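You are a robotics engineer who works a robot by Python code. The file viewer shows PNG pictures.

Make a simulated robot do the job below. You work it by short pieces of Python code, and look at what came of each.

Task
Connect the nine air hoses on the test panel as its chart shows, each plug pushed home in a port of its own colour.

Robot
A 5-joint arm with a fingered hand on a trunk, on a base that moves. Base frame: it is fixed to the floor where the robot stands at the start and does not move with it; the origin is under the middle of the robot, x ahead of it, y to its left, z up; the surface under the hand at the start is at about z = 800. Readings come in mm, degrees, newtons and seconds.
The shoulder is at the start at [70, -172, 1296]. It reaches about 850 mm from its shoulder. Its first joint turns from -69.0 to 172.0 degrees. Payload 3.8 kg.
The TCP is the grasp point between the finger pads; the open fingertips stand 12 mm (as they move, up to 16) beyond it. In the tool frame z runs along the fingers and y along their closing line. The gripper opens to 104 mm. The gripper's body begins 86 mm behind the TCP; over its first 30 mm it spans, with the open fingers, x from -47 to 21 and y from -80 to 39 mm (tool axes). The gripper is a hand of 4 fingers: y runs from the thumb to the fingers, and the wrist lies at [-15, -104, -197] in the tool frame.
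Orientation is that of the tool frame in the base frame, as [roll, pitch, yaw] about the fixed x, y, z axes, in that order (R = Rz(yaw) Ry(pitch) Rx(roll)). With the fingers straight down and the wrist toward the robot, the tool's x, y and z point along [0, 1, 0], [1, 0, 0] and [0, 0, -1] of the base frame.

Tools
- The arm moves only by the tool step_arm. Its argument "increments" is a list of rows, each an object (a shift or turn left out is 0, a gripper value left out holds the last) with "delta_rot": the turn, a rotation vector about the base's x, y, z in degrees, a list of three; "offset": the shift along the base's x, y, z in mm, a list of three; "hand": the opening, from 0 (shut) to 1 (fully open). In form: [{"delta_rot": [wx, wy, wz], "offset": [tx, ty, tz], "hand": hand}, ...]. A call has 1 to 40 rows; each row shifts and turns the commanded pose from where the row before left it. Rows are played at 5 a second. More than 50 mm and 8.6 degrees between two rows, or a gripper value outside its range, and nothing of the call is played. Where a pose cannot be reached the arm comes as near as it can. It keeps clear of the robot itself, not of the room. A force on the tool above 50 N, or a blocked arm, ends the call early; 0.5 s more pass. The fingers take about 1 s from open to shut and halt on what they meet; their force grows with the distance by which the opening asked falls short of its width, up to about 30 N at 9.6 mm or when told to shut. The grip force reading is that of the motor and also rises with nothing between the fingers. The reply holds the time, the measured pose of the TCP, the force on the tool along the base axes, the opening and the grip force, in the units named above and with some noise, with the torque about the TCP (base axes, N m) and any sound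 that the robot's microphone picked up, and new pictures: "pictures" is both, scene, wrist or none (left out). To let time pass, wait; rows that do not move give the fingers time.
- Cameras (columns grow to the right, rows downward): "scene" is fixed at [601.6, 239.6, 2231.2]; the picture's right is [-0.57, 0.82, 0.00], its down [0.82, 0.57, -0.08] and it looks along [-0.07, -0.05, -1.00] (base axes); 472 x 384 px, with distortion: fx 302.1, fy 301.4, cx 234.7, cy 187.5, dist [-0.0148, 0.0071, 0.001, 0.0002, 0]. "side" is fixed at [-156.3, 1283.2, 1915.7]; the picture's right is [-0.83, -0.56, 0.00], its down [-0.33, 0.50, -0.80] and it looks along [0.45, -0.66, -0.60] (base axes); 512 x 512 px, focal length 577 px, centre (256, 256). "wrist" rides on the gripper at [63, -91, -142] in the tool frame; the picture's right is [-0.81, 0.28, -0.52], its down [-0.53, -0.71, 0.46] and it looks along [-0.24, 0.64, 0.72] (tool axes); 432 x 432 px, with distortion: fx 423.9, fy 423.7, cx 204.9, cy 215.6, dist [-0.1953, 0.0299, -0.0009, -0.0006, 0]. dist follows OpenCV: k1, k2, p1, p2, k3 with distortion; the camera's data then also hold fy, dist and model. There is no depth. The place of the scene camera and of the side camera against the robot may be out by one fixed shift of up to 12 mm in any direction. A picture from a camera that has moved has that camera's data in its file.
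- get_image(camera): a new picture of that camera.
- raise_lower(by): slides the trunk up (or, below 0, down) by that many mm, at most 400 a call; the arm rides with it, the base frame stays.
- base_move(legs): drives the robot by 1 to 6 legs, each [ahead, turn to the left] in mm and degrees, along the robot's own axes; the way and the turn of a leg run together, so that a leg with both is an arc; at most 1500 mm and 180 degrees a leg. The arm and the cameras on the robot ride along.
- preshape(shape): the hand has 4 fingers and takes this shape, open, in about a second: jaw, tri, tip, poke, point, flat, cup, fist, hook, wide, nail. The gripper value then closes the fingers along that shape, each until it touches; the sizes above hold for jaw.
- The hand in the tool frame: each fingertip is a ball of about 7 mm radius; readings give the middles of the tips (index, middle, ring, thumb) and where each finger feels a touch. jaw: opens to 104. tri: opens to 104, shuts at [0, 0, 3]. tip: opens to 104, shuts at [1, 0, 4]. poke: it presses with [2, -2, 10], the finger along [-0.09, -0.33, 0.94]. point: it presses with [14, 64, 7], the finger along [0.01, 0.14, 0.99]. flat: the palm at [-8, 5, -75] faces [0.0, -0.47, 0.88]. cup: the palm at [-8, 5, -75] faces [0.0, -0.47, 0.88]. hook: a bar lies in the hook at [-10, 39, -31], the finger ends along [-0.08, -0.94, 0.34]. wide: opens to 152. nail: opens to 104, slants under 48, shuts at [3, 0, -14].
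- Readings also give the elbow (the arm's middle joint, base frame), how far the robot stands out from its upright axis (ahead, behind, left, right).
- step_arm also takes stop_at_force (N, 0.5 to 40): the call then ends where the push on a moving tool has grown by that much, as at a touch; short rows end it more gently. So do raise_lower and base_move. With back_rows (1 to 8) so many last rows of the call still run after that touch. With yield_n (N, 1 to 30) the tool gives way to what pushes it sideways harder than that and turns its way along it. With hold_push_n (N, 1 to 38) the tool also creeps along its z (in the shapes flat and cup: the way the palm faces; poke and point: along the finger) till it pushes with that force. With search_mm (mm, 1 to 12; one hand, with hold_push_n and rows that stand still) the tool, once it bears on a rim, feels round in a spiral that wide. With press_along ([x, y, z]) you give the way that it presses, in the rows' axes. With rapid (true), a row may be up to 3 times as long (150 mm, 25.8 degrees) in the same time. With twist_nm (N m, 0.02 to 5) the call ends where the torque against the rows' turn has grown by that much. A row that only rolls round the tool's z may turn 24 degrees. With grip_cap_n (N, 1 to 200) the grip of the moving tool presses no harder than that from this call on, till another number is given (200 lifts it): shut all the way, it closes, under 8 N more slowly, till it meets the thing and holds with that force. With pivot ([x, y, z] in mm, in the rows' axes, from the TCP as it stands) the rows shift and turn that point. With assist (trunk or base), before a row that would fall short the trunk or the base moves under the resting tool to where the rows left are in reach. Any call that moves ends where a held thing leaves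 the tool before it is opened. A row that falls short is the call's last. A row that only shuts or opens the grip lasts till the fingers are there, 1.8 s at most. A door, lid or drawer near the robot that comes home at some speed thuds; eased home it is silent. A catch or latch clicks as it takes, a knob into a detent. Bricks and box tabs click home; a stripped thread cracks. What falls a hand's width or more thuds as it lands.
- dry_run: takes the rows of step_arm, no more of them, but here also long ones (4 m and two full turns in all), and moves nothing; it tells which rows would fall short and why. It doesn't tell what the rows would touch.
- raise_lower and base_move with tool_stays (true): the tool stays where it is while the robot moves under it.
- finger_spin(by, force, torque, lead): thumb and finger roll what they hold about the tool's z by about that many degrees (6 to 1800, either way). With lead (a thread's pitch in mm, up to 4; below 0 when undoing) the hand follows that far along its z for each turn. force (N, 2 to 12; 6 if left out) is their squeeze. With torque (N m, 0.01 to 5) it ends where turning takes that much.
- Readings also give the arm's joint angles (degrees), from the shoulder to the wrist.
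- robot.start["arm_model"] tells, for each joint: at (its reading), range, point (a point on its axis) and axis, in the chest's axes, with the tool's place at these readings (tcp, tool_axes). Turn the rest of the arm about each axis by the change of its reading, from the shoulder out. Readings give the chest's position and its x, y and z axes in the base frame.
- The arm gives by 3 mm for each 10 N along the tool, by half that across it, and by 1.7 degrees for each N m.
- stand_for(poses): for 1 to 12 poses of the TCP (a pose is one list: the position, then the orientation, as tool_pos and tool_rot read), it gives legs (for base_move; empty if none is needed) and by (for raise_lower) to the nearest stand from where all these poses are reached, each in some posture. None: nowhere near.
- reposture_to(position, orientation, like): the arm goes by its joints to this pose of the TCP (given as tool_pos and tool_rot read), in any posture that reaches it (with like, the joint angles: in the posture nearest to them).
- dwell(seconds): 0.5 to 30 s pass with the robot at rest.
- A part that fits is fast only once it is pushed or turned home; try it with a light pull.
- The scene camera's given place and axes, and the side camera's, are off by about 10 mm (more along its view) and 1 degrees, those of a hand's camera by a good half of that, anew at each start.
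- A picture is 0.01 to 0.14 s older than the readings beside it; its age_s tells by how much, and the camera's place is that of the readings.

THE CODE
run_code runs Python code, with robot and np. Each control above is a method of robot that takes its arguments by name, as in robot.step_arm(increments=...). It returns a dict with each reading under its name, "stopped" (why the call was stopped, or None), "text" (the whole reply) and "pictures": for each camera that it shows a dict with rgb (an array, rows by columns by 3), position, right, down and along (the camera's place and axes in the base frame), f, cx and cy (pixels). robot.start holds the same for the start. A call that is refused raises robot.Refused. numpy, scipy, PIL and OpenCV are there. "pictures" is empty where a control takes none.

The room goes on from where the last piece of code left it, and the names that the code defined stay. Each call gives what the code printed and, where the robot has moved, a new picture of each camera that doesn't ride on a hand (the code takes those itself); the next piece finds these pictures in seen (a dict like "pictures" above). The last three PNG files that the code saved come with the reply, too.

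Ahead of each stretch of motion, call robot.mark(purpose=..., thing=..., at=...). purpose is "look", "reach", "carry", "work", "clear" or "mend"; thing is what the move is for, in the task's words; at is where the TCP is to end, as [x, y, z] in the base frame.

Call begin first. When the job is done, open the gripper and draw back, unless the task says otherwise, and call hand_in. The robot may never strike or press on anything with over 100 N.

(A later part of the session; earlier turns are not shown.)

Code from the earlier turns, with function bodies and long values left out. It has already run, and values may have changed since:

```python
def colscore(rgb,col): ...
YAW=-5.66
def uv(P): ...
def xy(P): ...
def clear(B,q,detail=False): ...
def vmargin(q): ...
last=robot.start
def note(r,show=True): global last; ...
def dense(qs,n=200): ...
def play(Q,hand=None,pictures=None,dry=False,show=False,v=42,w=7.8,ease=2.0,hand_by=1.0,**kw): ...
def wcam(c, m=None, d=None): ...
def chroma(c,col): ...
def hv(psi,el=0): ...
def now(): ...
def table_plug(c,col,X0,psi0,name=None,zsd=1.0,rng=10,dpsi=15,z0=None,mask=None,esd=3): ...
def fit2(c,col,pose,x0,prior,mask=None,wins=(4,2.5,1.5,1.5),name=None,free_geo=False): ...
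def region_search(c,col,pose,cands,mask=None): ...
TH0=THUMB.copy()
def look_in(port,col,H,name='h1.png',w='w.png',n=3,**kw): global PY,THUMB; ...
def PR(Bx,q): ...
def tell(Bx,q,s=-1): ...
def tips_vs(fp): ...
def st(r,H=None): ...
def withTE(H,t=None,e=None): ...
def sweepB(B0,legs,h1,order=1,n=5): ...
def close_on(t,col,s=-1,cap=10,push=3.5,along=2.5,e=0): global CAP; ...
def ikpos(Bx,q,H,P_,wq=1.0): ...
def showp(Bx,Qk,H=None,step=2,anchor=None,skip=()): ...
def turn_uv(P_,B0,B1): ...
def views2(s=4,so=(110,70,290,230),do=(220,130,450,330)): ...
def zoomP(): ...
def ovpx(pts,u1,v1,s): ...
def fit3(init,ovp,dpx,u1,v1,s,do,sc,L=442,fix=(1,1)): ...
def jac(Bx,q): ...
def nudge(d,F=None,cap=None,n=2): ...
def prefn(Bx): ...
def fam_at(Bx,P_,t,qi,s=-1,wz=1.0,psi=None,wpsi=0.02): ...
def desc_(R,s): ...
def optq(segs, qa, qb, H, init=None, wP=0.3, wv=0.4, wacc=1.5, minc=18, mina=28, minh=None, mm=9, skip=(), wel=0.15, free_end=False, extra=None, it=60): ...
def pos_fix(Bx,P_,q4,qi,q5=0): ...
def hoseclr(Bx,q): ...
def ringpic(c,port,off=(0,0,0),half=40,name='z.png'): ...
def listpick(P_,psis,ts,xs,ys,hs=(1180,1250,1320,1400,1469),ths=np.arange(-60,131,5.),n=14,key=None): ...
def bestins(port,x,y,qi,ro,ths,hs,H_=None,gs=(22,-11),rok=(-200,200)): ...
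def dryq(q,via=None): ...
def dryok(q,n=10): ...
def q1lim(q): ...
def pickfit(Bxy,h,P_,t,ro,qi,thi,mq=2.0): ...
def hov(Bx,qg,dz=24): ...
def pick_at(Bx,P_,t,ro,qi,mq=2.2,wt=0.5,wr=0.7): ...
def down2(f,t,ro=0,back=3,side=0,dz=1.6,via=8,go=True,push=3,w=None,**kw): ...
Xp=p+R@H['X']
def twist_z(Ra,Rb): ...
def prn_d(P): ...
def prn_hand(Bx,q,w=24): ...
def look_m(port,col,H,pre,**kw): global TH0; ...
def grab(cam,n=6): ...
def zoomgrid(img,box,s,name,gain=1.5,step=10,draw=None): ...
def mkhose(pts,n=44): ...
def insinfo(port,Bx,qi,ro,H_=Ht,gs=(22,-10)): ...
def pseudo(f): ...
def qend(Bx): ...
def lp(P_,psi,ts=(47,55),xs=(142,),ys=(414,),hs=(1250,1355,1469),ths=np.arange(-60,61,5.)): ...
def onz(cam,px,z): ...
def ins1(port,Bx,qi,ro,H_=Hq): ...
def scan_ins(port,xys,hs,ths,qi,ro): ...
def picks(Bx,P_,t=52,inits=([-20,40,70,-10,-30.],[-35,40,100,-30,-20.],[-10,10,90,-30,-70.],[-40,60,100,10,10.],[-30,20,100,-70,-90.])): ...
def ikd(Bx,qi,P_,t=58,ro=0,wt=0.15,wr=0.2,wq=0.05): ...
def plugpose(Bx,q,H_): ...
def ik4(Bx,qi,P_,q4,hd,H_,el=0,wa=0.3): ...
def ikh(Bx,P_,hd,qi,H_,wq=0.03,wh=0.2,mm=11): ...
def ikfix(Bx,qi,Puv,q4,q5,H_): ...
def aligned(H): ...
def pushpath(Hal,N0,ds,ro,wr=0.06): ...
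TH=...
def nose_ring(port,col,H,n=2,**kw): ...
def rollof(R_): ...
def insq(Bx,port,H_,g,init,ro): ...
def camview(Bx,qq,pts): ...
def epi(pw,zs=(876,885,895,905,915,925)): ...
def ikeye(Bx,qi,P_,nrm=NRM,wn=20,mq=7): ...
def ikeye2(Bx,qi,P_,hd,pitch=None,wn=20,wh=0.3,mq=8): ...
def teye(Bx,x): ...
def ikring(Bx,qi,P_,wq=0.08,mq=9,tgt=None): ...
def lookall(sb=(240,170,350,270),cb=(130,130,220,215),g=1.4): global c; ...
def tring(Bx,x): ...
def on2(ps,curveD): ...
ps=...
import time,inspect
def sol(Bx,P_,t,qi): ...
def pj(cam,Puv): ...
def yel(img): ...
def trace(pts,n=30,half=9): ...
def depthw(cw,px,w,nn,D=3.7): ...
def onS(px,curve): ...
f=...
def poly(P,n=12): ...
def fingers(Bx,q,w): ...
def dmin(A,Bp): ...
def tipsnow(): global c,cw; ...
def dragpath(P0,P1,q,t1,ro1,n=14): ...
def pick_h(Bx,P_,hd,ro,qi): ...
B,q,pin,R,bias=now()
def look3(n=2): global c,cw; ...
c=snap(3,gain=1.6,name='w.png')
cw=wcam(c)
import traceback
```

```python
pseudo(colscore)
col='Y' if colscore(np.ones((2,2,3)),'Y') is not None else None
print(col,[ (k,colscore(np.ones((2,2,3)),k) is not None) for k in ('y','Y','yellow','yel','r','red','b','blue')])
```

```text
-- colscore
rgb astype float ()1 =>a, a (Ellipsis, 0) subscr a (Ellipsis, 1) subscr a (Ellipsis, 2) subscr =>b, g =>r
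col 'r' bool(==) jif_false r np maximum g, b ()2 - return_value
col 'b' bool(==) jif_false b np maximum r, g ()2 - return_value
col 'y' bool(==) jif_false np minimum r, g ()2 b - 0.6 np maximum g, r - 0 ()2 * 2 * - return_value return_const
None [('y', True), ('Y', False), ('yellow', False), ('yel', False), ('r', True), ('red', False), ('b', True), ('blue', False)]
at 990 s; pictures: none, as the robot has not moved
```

```python
try: f=table_plug(c,'y',xy([586,44,807]),-46+YAW,'h1.png',mask=TH0+[-6,22],esd=3,rng=10,dpsi=15)
except Exception: print(traceback.format_exc())
pseudo(fit2)
```

```text
Traceback (most recent call last):
  File "code734", line 1, in <module>
    try: f=table_plug(c,'y',xy([586,44,807]),-46+YAW,'h1.png',mask=TH0+[-6,22],esd=3,rng=10,dpsi=15)
           ~~~~~~~~~~^^^^^^^^^^^^^^^^^^^^^^^^^^^^^^^^^^^^^^^^^^^^^^^^^^^^^^^^^^^^^^^^^^^^^^^^^^^^^^^
  File "<string>", line 61, in table_plug
TypeError: 'NoneType' object is not subscriptable

-- fit2
chroma c col ()2 =>sc np r_ np array x0 float ()2 0.0 build_tuple subscr =>x len x0 ()1 =>nx dict GEO ()1 =>G0 build_list ('b0', 'b1', 'bl', 'hr list_extend =>gk
free_geo jif_false np r_ x gk get_iter k swap build_list swap get_iter for_iter =>k GEO k subscr list_append jump_backwar end_for swap =>k build_tuple subscr =>x
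free_geo gk nx pose build_tuple <code object P_ at 0x7 make_functio set_function =>P_
wins get_iter extended_arg for_iter =>win
P_ x ()1 unpack_seque =>X, a hull proj c plug_pts X, a ()2 ()2 ()1 =>Hb hull proj c boot_pts X, a ()2 ()2 ()1 =>Ho hull proj c nose_pts X, a ()2 ()2 ()1 =>Hn X c 'position' subscr - =>vd a vd @ np linalg norm vd ()1 / =>cosv cosv 0 > =>rear
hull proj c np vstack circ X, a 21 * - a 2.1 ()3 circ X, a 34 * - a 3.5 ()3 build_list ()1 ()2 ()1 =>Hh
mask build_tuple <code object <lambda>  make_functio set_function =>free
resample Hb 100 ()2 unpack_seque =>P =>N free P ()1 inpoly Ho P 2 ()3 unary_invert & inpoly Hh P 1 ()3 unary_invert & =>k
cosv 0.5 bool(<) jif_false k inpoly Hn P 1.5 ()3 unary_invert &= =>k
edges c sc P k subscr N k subscr win 'body' ()6 unpack_seque =>E1 =>N1
resample Ho 50 ()2 unpack_seque =>P =>N free P ()1 inpoly Hh P 1.5 ()3 unary_invert & =>k inpoly Hb P -2 ()3 =>ins inpoly Hb P 2 ()3 unary_invert =>out
edges c sc P k ins & rear & subscr N k ins & rear & subscr win 'boot_on_body' ()6 unpack_seque =>E2 =>N2 edges c sc P k out & subscr N k out & subscr win 'dark' ()6 unpack_seque =>E3 =>N3 np vstack E2 E3 build_list ()1 =>E2 np vstack N2 N3 build_list ()1 =>N2
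resample hull proj c root_pts X, a ()2 ()2 ()1 24 ()2 unpack_seque =>P =>N proj c X ()2 proj c X, a 21 * - ()2 - =>d d np linalg norm d ()1 /= =>d free P ()1 N d @ 0.45 > & cosv 0.15 > & =>k
edges c sc P k subscr N k subscr max win 2.5 ()2 'body' ()6 unpack_seque =>E4 =>N4
len E1 ()1 len E2 ()1 + len E4 ()1 + =>n
n 10 bool(<) jif_false GEO update G0 ()1 return_const
E1 E2 E4 N1 N2 N4 P_ c nx prior build_tuple <code object rs at 0x7 make_functio set_function =>rs
least_squares rs x n build_tuple <code object <lambda>  make_functio set_function ('loss',) ()3 =>f f x =>x extended_arg jump_backwar
end_for
f fun None n slice 0.65 * =>e np abs e ()1 1.0 < =>good np sqrt np diag np linalg pinv f jac T f jac @ ()1 ()1 ()1 =>sd np vstack E1 E2 E4 build_list ()1 =>E P_ x ()1 unpack_seque =>X, a
draw_plug c X, a name E good float np clip 110 np median c 'rgb' subscr 200 380 build_slice 100 220 build_slice build_tuple subscr ()1 / 1.2 3 ()3 ()1 ('gain',) ()7 =>im
GEO update G0 ()1
dict x None nx slice x nx None slice sd None nx slice int good sum ()0 ()1 n float np sqrt e good subscr 2 ** mean ()0 ()1 ()1 X, a im ('x', 'geo', 'sd', 'n' ()9 return_value
swap
swap =>k reraise
at 990 s; pictures: none, as the robot has not moved
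```

```python
f=table_plug(c,'y',xy([586,44,807]),-46+YAW,'h1.png',mask=None,esd=3,rng=5,dpsi=10)
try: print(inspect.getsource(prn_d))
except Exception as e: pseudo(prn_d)
for px in [(337,341),(345,346),(320,380),(303,425)]: print('top',px,onz(cw,px,874).round(1),onz(cw,px,870).round(1))
B,q,pin,R,bias=now()
Xp=uv(f['X']); ps=f['x'][3]-YAW
for al in (4,7):
    P_=np.r_[Xp[:2]-al*hv(ps)[:2],808.5]
    for hd in (-50,-56,-62,-68):
        for ro in (0,-3):
            qi=pick_h(B,P_,hd,ro,q); d=desc_(PR(B,qi)[1],-1)
            print(al,P_.round(0),hd,qi.round(0),np.round(d,0),prn_hand(B,qi,19),clear(B,qi,True))
```

```text
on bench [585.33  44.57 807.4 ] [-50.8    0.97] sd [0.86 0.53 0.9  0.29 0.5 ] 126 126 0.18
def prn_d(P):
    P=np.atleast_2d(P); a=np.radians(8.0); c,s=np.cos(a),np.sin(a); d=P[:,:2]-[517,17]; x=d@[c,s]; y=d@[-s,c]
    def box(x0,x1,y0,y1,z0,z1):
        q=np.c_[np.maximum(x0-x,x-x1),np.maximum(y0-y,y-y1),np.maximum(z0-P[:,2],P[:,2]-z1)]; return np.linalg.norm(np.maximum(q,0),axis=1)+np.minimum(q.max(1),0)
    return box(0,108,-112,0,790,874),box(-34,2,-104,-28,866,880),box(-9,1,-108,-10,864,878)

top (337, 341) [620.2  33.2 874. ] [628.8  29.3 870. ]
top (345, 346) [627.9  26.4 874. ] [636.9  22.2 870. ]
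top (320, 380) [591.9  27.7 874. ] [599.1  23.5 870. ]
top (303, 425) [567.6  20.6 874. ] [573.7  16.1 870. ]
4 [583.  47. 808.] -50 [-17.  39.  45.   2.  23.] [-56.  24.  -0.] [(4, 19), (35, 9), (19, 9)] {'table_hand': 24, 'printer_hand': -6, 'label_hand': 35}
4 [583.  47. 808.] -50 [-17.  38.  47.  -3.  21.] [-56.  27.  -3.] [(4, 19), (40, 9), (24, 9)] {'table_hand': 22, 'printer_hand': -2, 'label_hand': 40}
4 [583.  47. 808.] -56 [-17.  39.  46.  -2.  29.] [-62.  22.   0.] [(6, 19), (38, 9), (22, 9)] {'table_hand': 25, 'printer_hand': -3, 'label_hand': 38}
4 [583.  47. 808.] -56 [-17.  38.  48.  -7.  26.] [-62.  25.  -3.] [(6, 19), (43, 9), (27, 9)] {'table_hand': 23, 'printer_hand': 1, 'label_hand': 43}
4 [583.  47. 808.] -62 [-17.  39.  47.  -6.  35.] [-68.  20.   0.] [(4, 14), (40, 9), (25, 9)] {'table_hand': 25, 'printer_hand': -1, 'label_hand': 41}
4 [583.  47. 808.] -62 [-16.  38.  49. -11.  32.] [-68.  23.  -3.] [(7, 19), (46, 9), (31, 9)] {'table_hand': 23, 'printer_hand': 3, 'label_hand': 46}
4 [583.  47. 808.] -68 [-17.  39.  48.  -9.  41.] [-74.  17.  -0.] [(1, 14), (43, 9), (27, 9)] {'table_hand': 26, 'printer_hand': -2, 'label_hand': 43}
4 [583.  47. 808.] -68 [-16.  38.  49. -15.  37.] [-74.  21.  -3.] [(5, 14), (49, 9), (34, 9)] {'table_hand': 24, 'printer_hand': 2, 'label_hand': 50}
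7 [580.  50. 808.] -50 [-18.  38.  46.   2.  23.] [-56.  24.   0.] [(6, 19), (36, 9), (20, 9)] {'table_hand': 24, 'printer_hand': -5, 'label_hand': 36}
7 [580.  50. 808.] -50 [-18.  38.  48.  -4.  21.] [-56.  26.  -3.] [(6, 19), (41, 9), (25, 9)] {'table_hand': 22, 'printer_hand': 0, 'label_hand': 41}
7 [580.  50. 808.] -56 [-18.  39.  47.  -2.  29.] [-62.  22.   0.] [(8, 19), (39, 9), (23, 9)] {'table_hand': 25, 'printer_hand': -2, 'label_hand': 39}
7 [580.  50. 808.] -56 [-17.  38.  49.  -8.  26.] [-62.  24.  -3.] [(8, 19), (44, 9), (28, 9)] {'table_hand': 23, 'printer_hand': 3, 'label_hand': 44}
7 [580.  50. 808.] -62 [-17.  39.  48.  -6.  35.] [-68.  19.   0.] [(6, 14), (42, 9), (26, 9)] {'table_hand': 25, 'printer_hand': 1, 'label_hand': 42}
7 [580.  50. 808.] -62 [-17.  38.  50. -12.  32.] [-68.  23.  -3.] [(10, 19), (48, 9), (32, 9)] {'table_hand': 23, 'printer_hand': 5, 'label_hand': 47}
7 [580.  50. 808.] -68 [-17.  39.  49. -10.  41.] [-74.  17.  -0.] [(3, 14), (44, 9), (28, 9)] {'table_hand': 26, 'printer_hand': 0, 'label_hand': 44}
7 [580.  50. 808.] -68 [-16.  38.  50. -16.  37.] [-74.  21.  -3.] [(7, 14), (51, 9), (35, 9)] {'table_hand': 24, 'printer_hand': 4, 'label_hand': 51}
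at 990 s; pictures: h1.png
```

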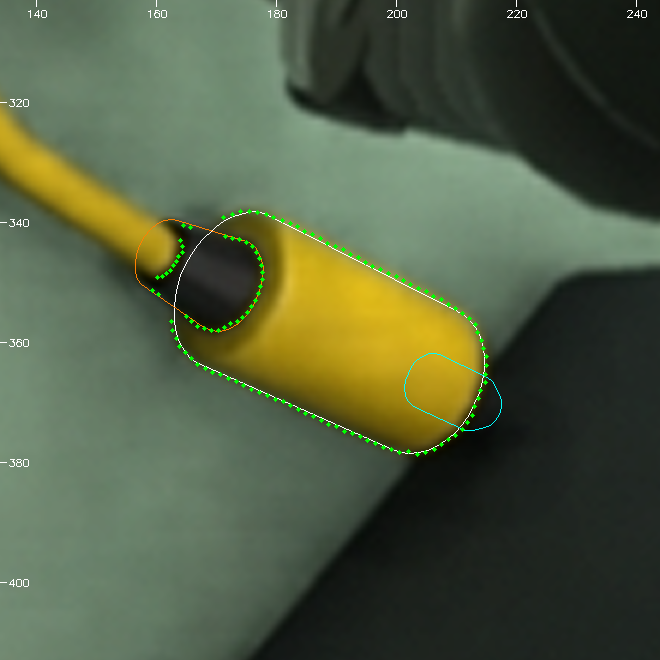

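```python
bu=uv(bias)-uv(np.zeros(3))
Pg=np.r_[Xp[:2]-6*hv(ps)[:2],810.0]
qg=pick_h(B,Pg-bu,-58,-3,q); qv=pick_h(B,Pg+[-1.5,2.5,16]-bu,-57.5,-2.5,qg)
Q=dense([q,qv,qg],100); print(tell(B,qg),min(min(x[0] for x in prn_hand(B,qq,20)) for qq in Q[::4]))
robot.mark(purpose='reach',thing=TH,at=[round(float(x)) for x in xy(Pg)])
r=play(Q,v=10,hand=20/104,hand_by=0.35,grip_cap_n=200); st(r)
r=note(robot.step_arm(increments=[{}]*3,hold_push_n=2.5,press_along=[0,0,-1]),False); st(r)
tipsnow(); tips_vs(f)
```

```text
[582.  47. 810.] q [-17.  39.  49.  -9.  28.] hd/t/roll [-63.6  23.9  -3. ] {'table_hand': 24, 'printer_hand': 1, 'label_hand': 44} [-3, 90, 8] 1
t 991.5 F [0.2, 0.2, 0.1] w 19.7 gf 0.0 tips [0.2, 15.9, 3.0] [0.0, -18.4, 3.2] touch [[2.8, 18.1, 11.4], None, None, None] z 810.0 None
t 992.5 F [-0.1, 0.3, 1.2] w 21.1 gf 0.1 tips [0.2, 15.9, 3.0] [0.0, -18.4, 3.2] touch [[2.6, 18.4, 11.6], None, None, None] z 809.4 None
[595.2  56.4 809.5] [200.  265.6]
[566.2  38.  810.9] [176.8 330. ]
mid [581.2  48.7 809.4] [187.31 292.81]
index/thumb along [-1.5 -8.9] across [ 15.5 -18. ] z [809.3 810.7]
at 992 s; pictures: scene, side, w.png, z.png
```

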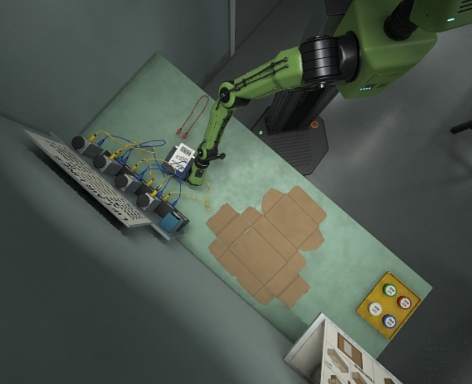

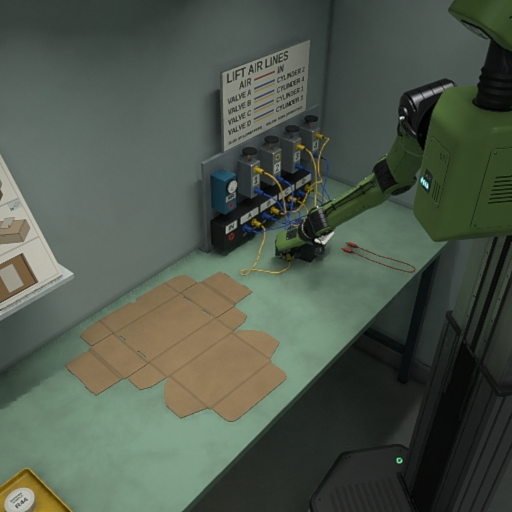

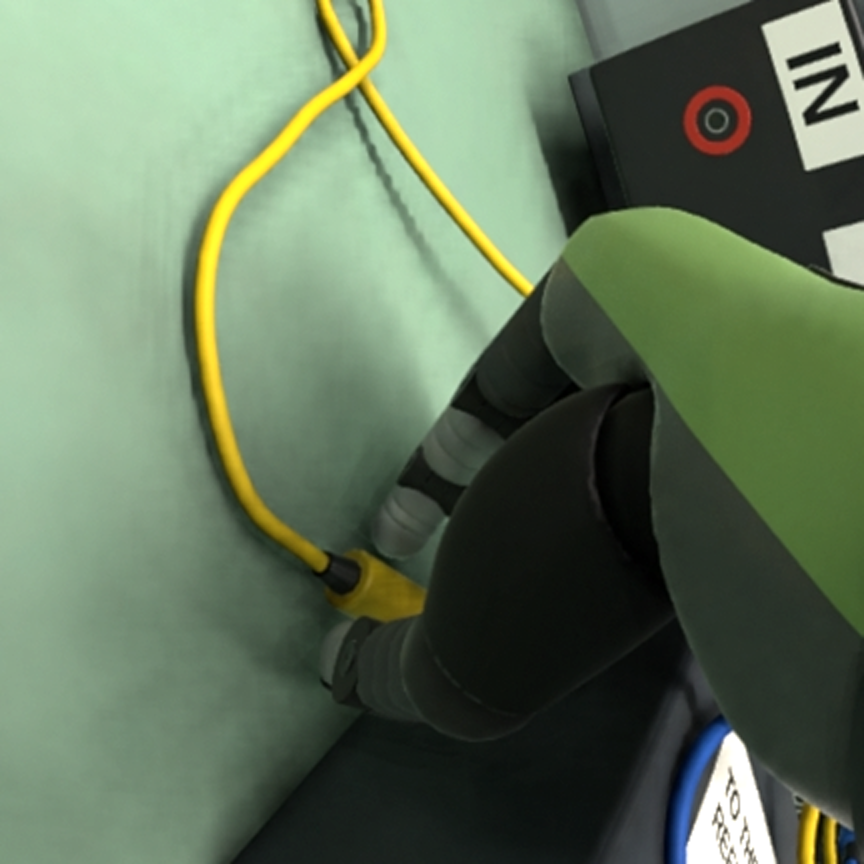

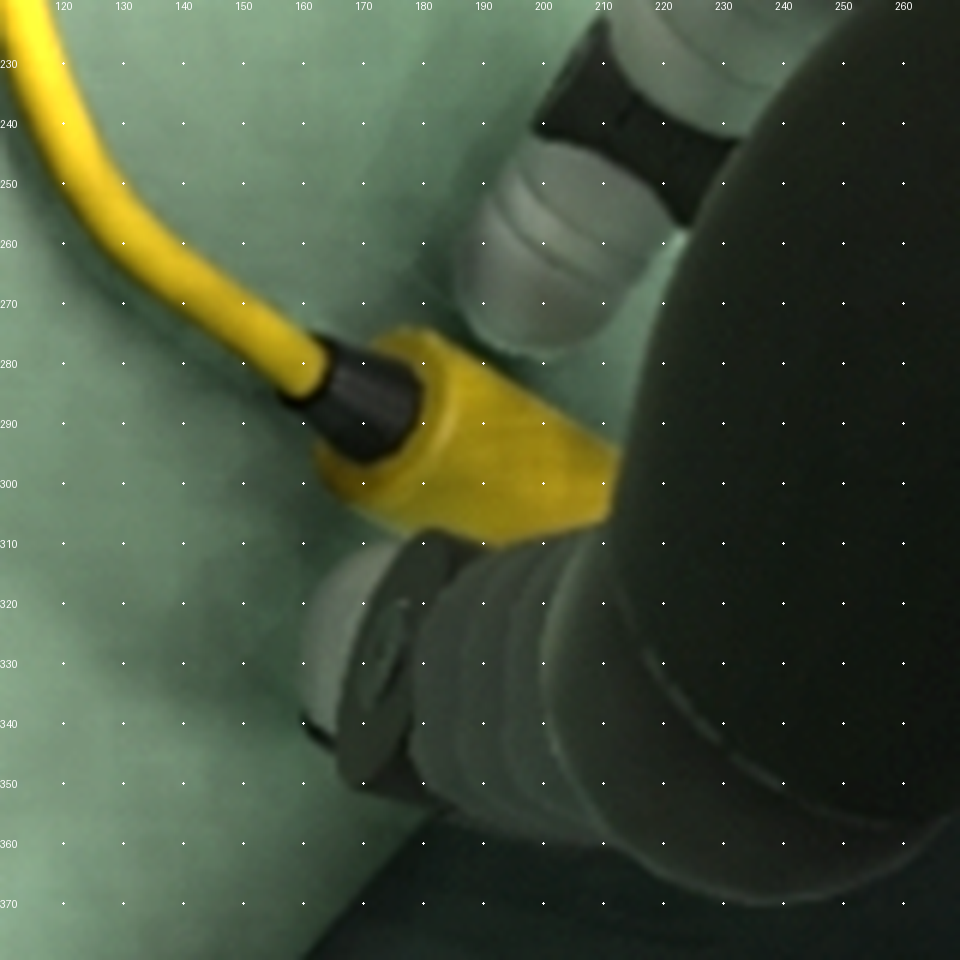

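```python
H=close_on(24,'y',along=6,e=0,push=5,cap=9)
print({k:(np.round(v,2) if isinstance(v,(np.ndarray,float)) else v) for k,v in H.items() if k!='im'})
```

```text
t 994.2 F [-0.6, -0.3, 4.3] w 10.2 gf 9.2 tips [0.7, 11.6, 3.8] [-0.4, -11.0, 3.2] touch [[1.6, 8.8, 7.3], None, None, [0.9, -6.1, 4.2]] z 809.8 [ 2.5 -0.8]
in hand [-2.08  0.82  6.98 24.83  7.44] sd [0.39 0.53 0.88 0.91 0.8 ] 72 72 0.19
rings {'IN': ([0.5, 0.3], 11.63, 48)}
plug centre from the tips middle: along 3.5, outward 2.2; tips apart 22.6 w 10.2 gf 9.2 [[1.6, 8.8, 7.3], None, None, [0.9, -6.1, 4.2]]
   e from the tips 1.9
{'s': -1, 'X': array([-2.08,  0.82,  6.98]), 'a': array([-0.9 ,  0.13,  0.42]), 't': np.float64(24.83), 'e': np.float64(7.44)}
at 994 s; pictures: scene, side, w.png, h1.png
```

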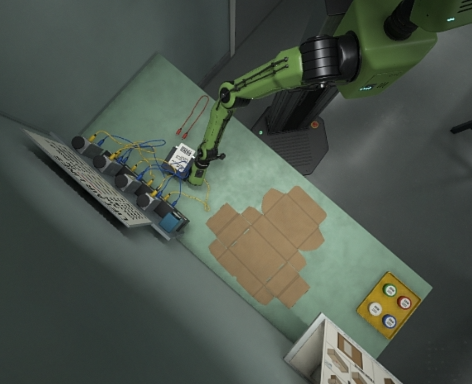

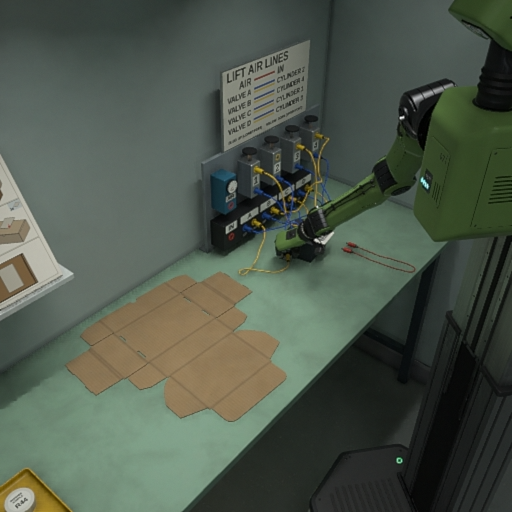

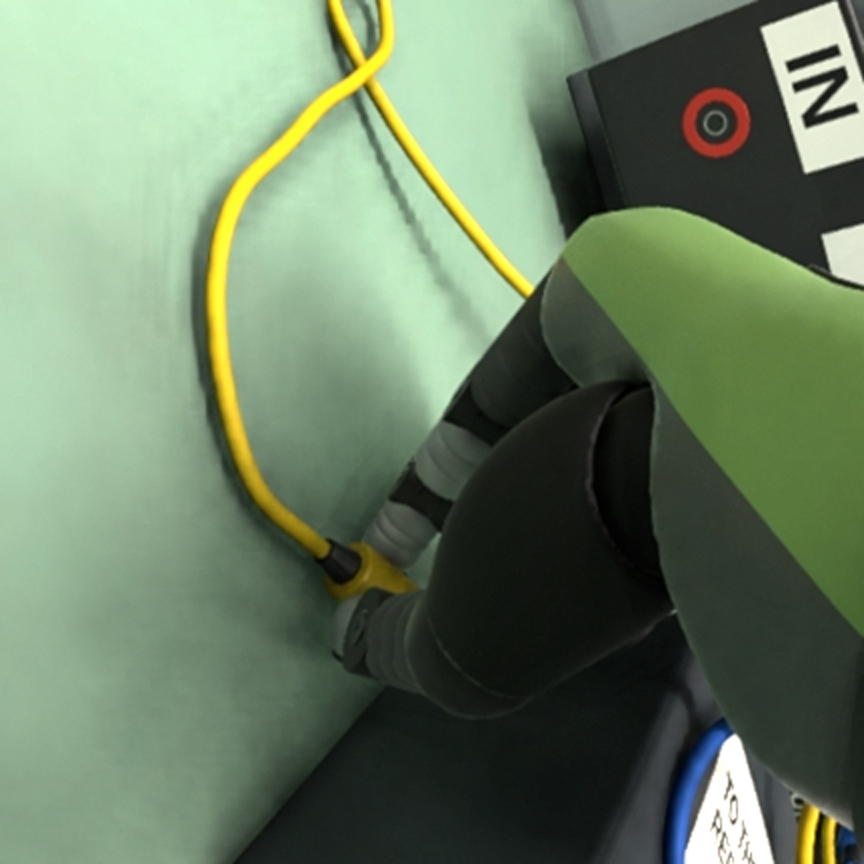

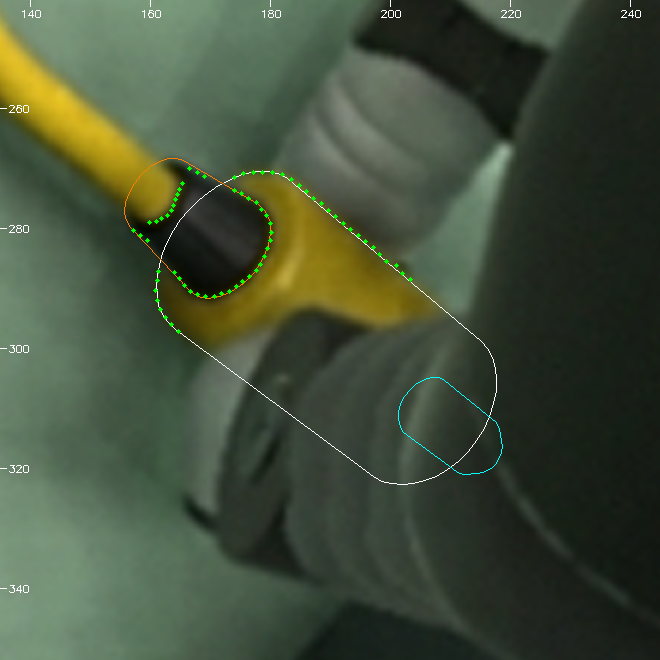

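```python
B,q,pin,R,bias=now(); P0=uv(pin); print(P0)
for P_ in ([585,105,813],[570,115,813],[560,130,813],[600,125,813]):
    for t in (48,52,55):
        qq=pick_at(B,np.array(P_,float),t,0,np.array([-15,33,40,25,-25.])); print(t,tell(B,qq),prn_hand(B,qq,12),'vm %.0f'%vmargin(qq[None])[0])
for t in (48,52,55):
    Ht=withTE(dict(H),t,0); Ht['X']=np.array([0.6,0,3.5])+Ht['a']*3.5
    for g in (26,-8):
        o=insq(B,'2y',Ht,g,np.array([-33,67,24,60,4.]),-15); print(t,g,o[0].round(0),np.round(o[1:],1),clear(B,o[0],True),'vm %.0f'%vmargin(o[0][None])[0])
```

```text
[582.29  50.02 810.05]
48 [585. 105. 813.] q [-11.  33.  29.  34. -22.] hd/t/roll [-18.2  48.    0. ] {'table_hand': 21, 'printer_hand': 26, 'label_hand': 52, 'label_arm': 58} [5, 60, 42] [(40, 9), (57, 8), (45, 8)] vm 27
52 [585. 105. 813.] q [ -6.  32.  20.  42. -28.] hd/t/roll [-16.2  52.    0. ] {'table_hand': 19, 'printer_hand': 25, 'label_hand': 48, 'label_arm': 54} [5, 56, 44] [(39, 9), (53, 8), (42, 8)] vm 18
55 [585. 105. 813.] q [ -1.  31.   9.  49. -32.] hd/t/roll [-16.6  54.4  -0.3] {'table_hand': 18, 'printer_hand': 26, 'label_hand': 49, 'label_arm': 55} [5, 57, 47] [(40, 9), (54, 8), (44, 8)] vm 7
48 [570. 115. 813.] q [-14.  33.  35.  33. -23.] hd/t/roll [-15.3  48.    0. ] {'table_hand': 21, 'printer_hand': 34, 'label_hand': 58} [5, 68, 54] [(48, 9), (63, 8), (54, 8)] vm 33
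52 [570. 115. 813.] q [-11.  31.  27.  40. -29.] hd/t/roll [-12.9  52.    0. ] {'table_hand': 19, 'printer_hand': 32, 'label_hand': 54} [5, 63, 55] [(47, 9), (59, 8), (52, 8)] vm 25
55 [570. 115. 813.] q [ -7.  30.  19.  47. -33.] hd/t/roll [-12.1  55.    0. ] {'table_hand': 18, 'printer_hand': 32, 'label_hand': 52, 'label_arm': 60} [5, 62, 57] [(46, 9), (57, 8), (51, 8)] vm 17
48 [560. 130. 813.] q [-16.  32.  40.  31. -25.] hd/t/roll [-13.5  48.   -0. ] {'table_hand': 21, 'printer_hand': 48} [5, 76, 69] [(63, 9), (75, 8), (67, 8)] vm 38
52 [560. 130. 813.] q [-14.  31.  33.  38. -30.] hd/t/roll [-10.8  52.    0. ] {'table_hand': 19, 'printer_hand': 46} [5, 71, 69] [(61, 9), (71, 8), (64, 8)] vm 31
55 [560. 130. 813.] q [-11.  30.  27.  44. -34.] hd/t/roll [-9.4 55.  -0. ] {'table_hand': 18, 'printer_hand': 46} [5, 69, 70] [(60, 9), (69, 8), (63, 8)] vm 25
48 [600. 125. 813.] q [ -8.  32.  30.  30. -23.] hd/t/roll [-19.8  48.    0. ] {'table_hand': 21, 'printer_hand': 41} [5, 65, 50] [(54, 8), (76, 8), (60, 8)] vm 28
52 [600. 125. 813.] q [ -4.  31.  20.  39. -28.] hd/t/roll [-17.5  52.    0. ] {'table_hand': 19, 'printer_hand': 37, 'printer_arm': 60, 'label_arm': 57} [5, 59, 50] [(50, 8), (71, 8), (56, 8)] vm 18
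55 [600. 125. 813.] q [  2.  30.   9.  46. -32.] hd/t/roll [-17.7  54.5  -0.2] {'table_hand': 18, 'printer_hand': 38, 'label_arm': 58} [5, 60, 54] [(52, 8), (72, 8), (57, 8)] vm 7
48 26 [-34.  67.  24.  60.   5.] [ 0.  -4.8  0. ] {'cyl2_hand': 56} vm 22
48 -8 [-44.  74.  40.  36.   3.] [  0.  -22.7   0. ] {'cyl1_hand': 46, 'cap1_hand': 46, 'cyl2_hand': 25, 'cap2_hand': 29} vm 22
52 26 [-29.  65.  19.  64.   1.] [ 0.  -3.1  0. ] {'cyl2_hand': 59} vm 17
52 -8 [-38.  71.  34.  43.  -2.] [  0.  -18.5   0. ] {'cyl1_hand': 50, 'cap1_hand': 51, 'cyl2_hand': 27, 'cap2_hand': 31} vm 28
55 26 [-26.  63.  16.  66.  -2.] [ 0.  -2.5  0. ] {} vm 14
55 -8 [-34.  68.  30.  47.  -5.] [  0.  -16.4   0. ] {'cyl1_hand': 53, 'cap1_hand': 53, 'cyl2_hand': 29, 'cap2_hand': 33} vm 28
at 994 s; pictures: none, as the robot has not moved
```

```python
qa=pick_at(B,P0+[-5,9,3],26,-2.5,q)
qb=pick_at(B,np.array([571,85,815.]),37,-1,qa)
qc=pick_at(B,np.array([570,112,813.5]),52,0,np.array([-11,31,27,40,-29.]))
Q=dense([q,qa,qb,qc],160); print([min(x[0] for x in prn_hand(B,qq,11)) for qq in Q[::16]],[round(uv(PR(B,qq)[0])[2]) for qq in Q[::16]])
robot.mark(purpose='carry',thing=TH,at=[round(float(x)) for x in xy([570,112,809])])
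r=play(Q,v=12,grip_cap_n=10); st(r,H)
H=look_in(None,'y',H,sx=3,st=12,se=6,dts=(0,10,20),rng=3)
```

```text
[10, 16, 22, 26, 28, 29, 30, 32, 35, 39] [810, 812, 814, 815, 815, 815, 815, 815, 816, 815]
t 996.5 F [0.2, -0.1, 1.2] w 11.5 gf 4.8 tips [1.2, 10.1, 3.1] [0.3, -11.0, 1.9] touch [[1.7, 5.6, 3.8], None, None, [3.0, -5.8, 2.9]] z 811.5 [ 1.4 -0.3]
in hand [ 1.28 -0.36  8.3  51.69  0.3 ] sd [0.41 0.52 0.94 0.8  1.03] 68 68 0.27
rings {'IN': ([0.7, 0.5], 11.71, 48)}
plug centre from the tips middle: along 4.2, outward 4.0; tips apart 21.2 w 11.5 gf 4.8 [[1.7, 5.6, 3.8], None, None, [3.0, -5.8, 2.9]]
   e from the tips -1.0
at 997 s; pictures: scene, side, w.png, h1.png
```

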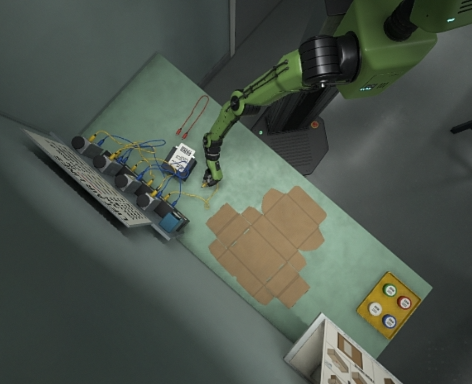

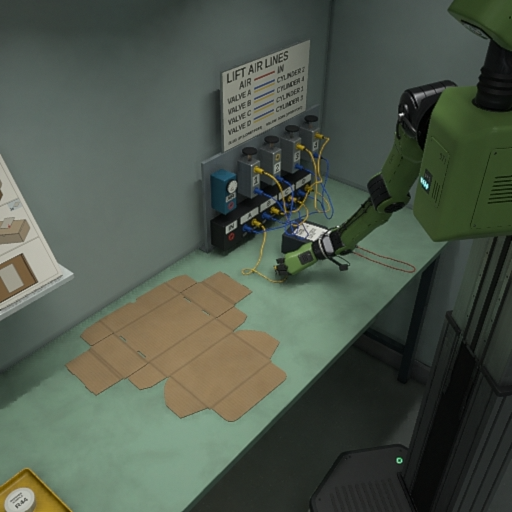

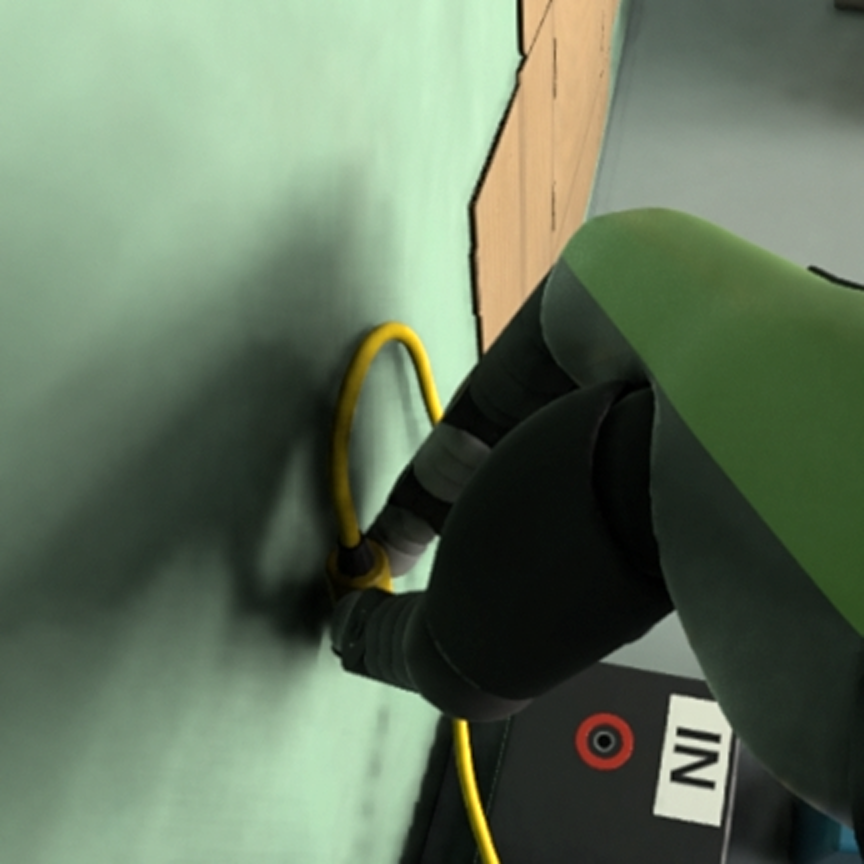

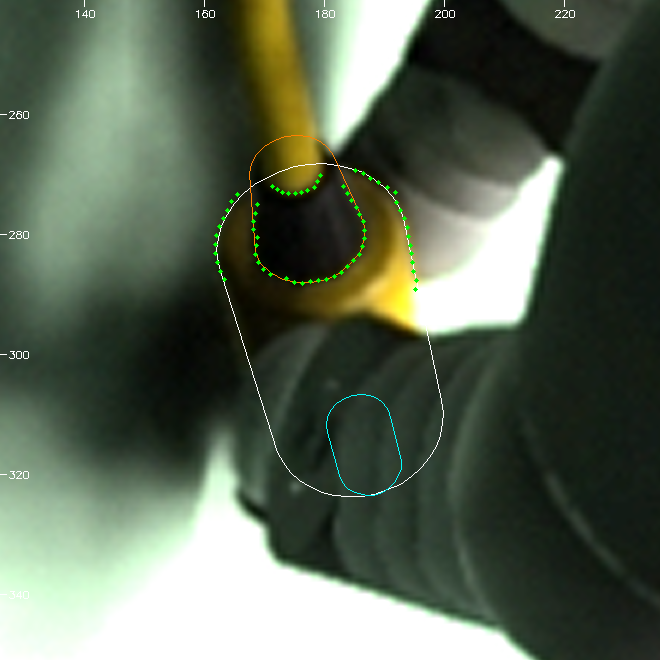

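```python
r=note(robot.step_arm(increments=[{}]*7,hold_push_n=6,press_along=[0,0,-1],grip_cap_n=1),False); st(r,H)
H=look_in(None,'y',H,sx=3,st=6,se=6,dts=(0,),rng=3.6)
```

```text
t 997.8 F [0.2, -0.6, 1.5] w 9.7 gf 1.4 tips [0.8, 11.7, 4.1] [-0.1, -11.9, 3.5] touch [[0.6, 6.7, 4.4], None, None, [1.0, -7.7, 4.4]] z 808.7 [ 0.7 -0.1]
in hand [-0.42 -0.34  7.41 52.74  1.35] sd [0.41 0.52 0.89 0.72 0.88] 65 66 0.27
rings {'IN': ([0.2, -0.2], 11.71, 48)}
plug centre from the tips middle: along 3.3, outward 1.6; tips apart 23.6 w 9.7 gf 1.4 [[0.6, 6.7, 4.4], None, None, [1.0, -7.7, 4.4]]
   e from the tips 0.2
at 998 s; pictures: scene, side, w.png, h1.png
```

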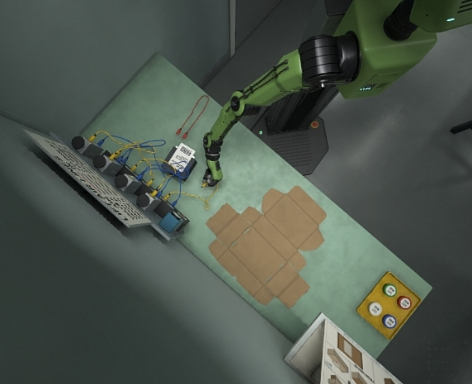

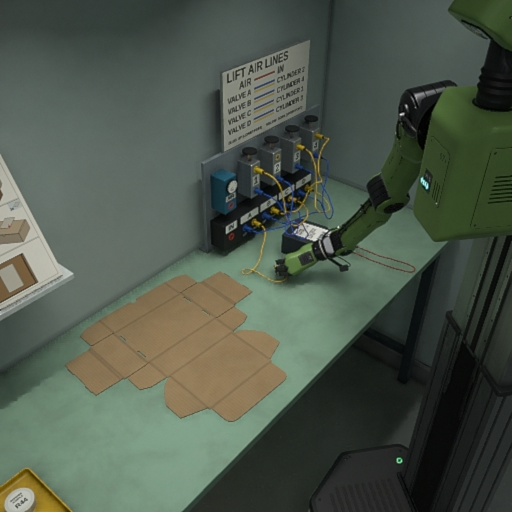

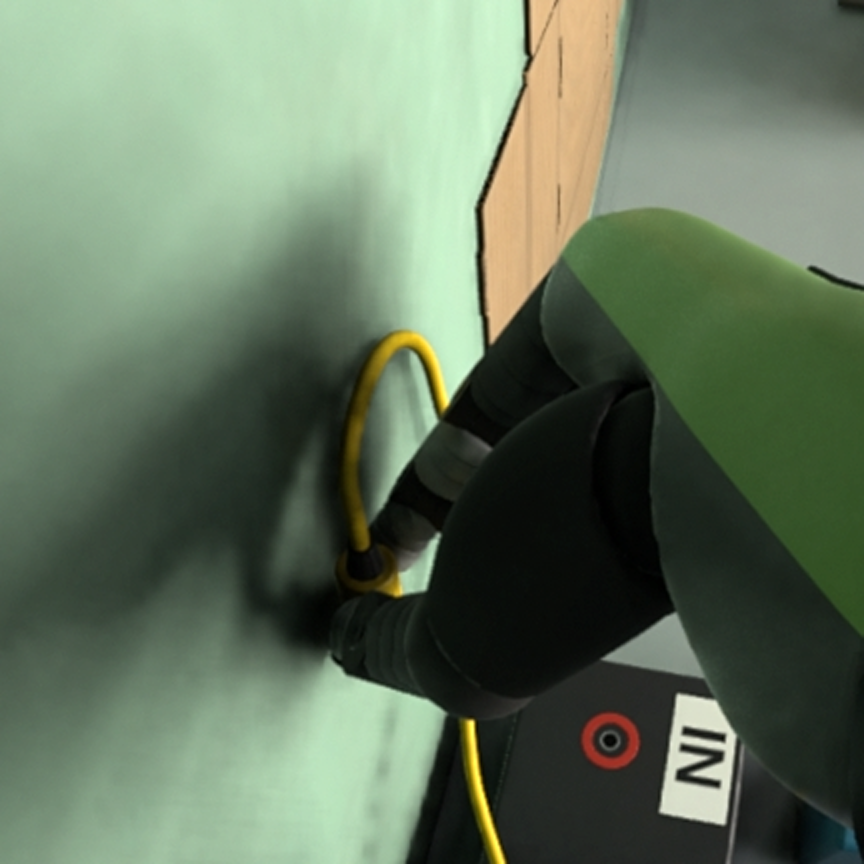

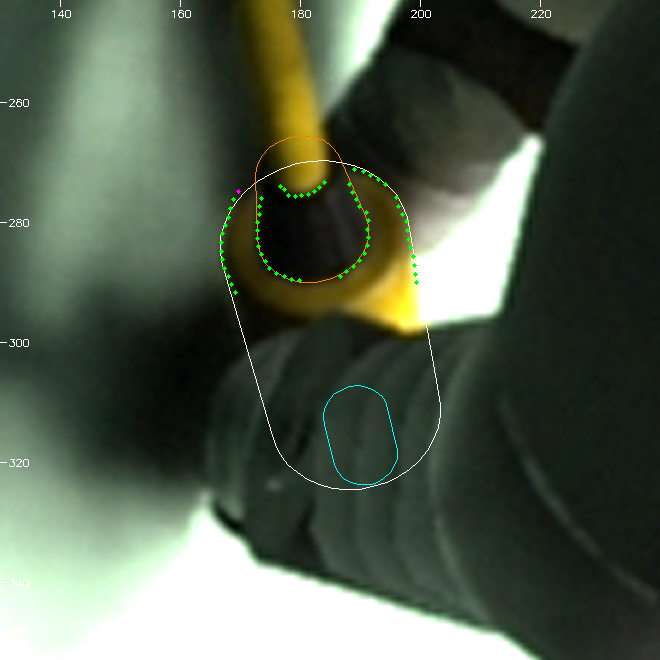

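```python
r=note(robot.step_arm(increments=[{}]*7,hold_push_n=6,press_along=[0,0,-1],grip_cap_n=1),False); st(r,H)
r=note(robot.step_arm(increments=[{}]*3,hold_push_n=6,press_along=[0,0,-1],grip_cap_n=10),False); st(r,H)
H=look_in(None,'y',H,sx=3,st=6,se=6,dts=(0,),rng=3.0)
```

```text
t 998.4 F [0.4, -0.2, 1.1] w 9.9 gf 1.3 tips [0.8, 11.7, 4.1] [-0.1, -11.9, 3.5] touch [[1.4, 6.9, 4.7], None, None, [1.1, -6.5, 3.7]] z 808.4 [ 1.  -0.1]
t 999.3 F [1.6, -0.9, 3.2] w 9.9 gf 9.8 tips [0.6, 11.5, 4.4] [-0.4, -11.2, 2.9] touch [[1.2, 6.7, 3.8], None, None, [0.5, -6.3, 2.5]] z 808.0 [0.3 0.6]
in hand [-1.5  -0.05  7.93 52.03 -0.01] sd [0.48 0.54 0.95 0.89 1.21] 53 54 0.4
rings {'IN': ([0.1, -0.0], 11.72, 48)}
plug centre from the tips middle: along 4.4, outward 1.4; tips apart 22.8 w 9.9 gf 9.8 [[1.2, 6.7, 3.8], None, None, [0.5, -6.3, 2.5]]
   e from the tips -1.4
at 999 s; pictures: scene, side, w.png, h1.png
```

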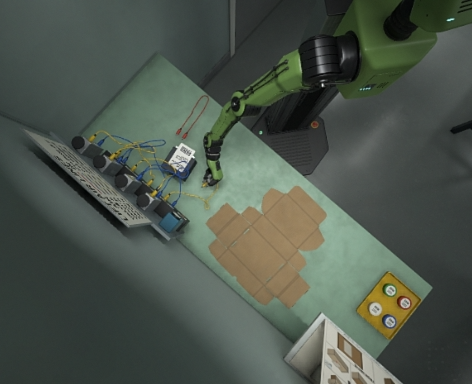

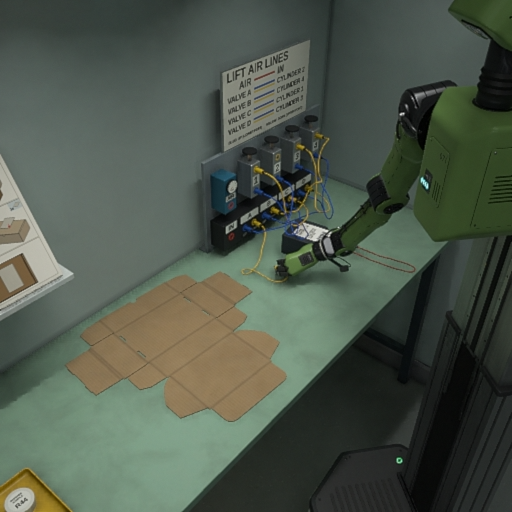

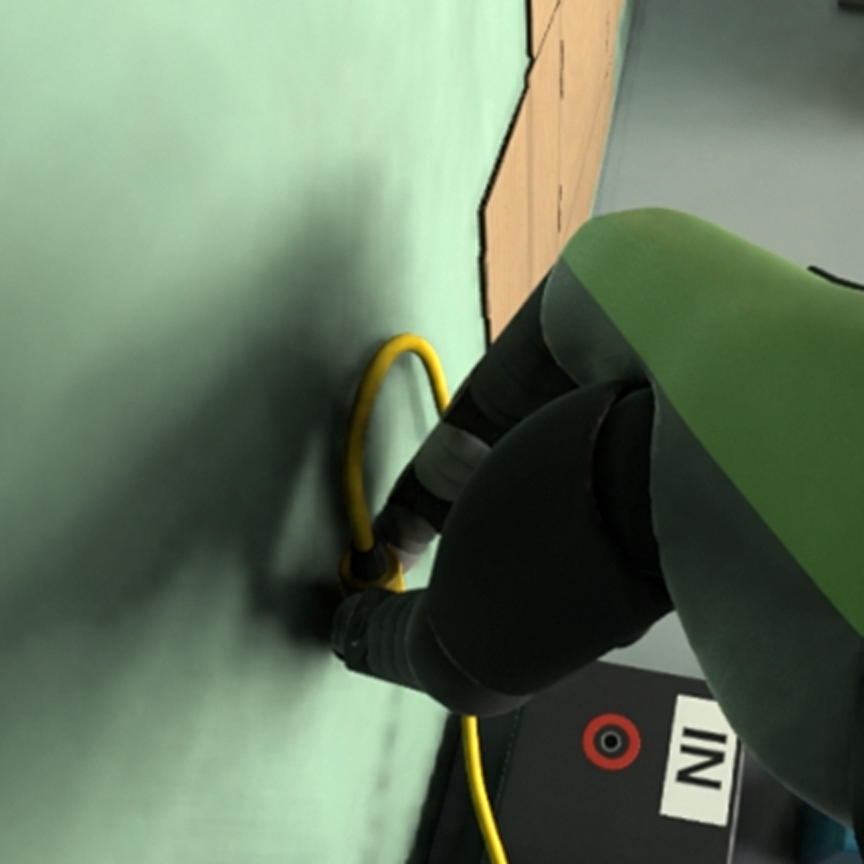

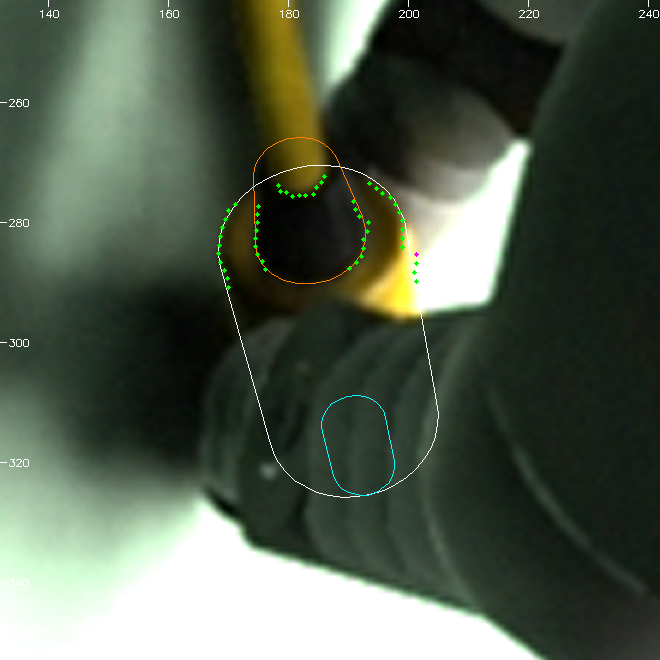

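```python
print(last['text'])
r=note(robot.step_arm(increments=[{'offset':[0,0,-1.0]},{'offset':[0,0,-0.8]},{},{},{}],hold_push_n=6,press_along=[0,0,-1],grip_cap_n=2),False); st(r,H); print(r['stopped'],r['text'][:300])
H=look_in(None,'y',H,sx=3,st=6,se=6,dts=(0,),rng=3.0)
```

```text
time_s: 999.3
tool_pos: [573.2, 56.5, 810.7]
tool_rot: [-179.6, 52.3, 167.2]
ft_force: [1.6, -0.9, 3.2]
mean force: [0.56, -0.55, 1.98]
ft_torque: [-0.02, -0.03, -0.04]
gripper_width: 9.9
grasp_force: 9.8
shape: tip
fingertips: [[0.6, 11.5, 4.4], [-7.7, -3.8, -55.1], [-24.9, -5.4, -63.0], [-0.4, -11.2, 2.9]]
touch: [[1.2, 6.7, 3.8], -, -, [0.5, -6.3, 2.5]]
joint angles: [-9.8, 30.9, 0.0, 24.5, 0.0, 42.1, -29.7]
elbow: [274.3, 55.4, 1188.3]
out of reach, approached as far as the arm can: row 2 (row 2: the arm is stretched; short by 0.0 mm and 0.0 degrees)
joints allow a turn about the tool's z of: [0.0, 0.0]
trunk travel left (down, up): [-932.0, 8.0]
robot x, y, heading: [-4.1, 267.3, 44.1]
stands out: [293.0, 272.0, 309.0, 570.0]
chest position: [-1.0, 267.1, 1479.2]
chest axes: [[0.7201, 0.6939, 0.0002], [-0.6939, 0.7201, 0.0001], [-0.0001, -0.0002, 1.0]]
t 1000.2 F [0.8, -0.6, 2.8] w 8.1 gf 2.4 tips [0.6, 11.5, 4.4] [0.1, -12.4, 3.5] touch [[1.0, 7.4, 4.0], None, None, [0.6, -7.1, 5.4]] z 807.9 [0.8 0.4]
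None time_s: 1000.2
tool_pos: [572.7, 56.9, 810.4]
tool_rot: [-179.6, 52.3, 167.2]
ft_force: [0.8, -0.6, 2.8]
ft_torque: [-0.01, 0.02, 0.02]
gripper_width: 8.1
grasp_force: 2.4
shape: tip
fingertips: [[0.6, 11.5, 4.4], [-7.7, -3.8, -55.1], [-24.9, -5.4, -63.0], [0.1, -12.4, 3.5]]
touch: [[1.0, 7.4, 4.0],
in hand [-2.05 -0.1   8.43 52.3  -0.28] sd [0.46 0.53 0.98 0.61 1.34] 61 61 0.33
rings {'IN': ([-0.3, 0.1], 11.7, 48)}
plug centre from the tips middle: along 5.0, outward 0.8; tips apart 23.9 w 8.1 gf 2.4 [[1.0, 7.4, 4.0], None, None, [0.6, -7.1, 5.4]]
   e from the tips -1.0
at 1000 s; pictures: scene, side, w.png, h1.png
```

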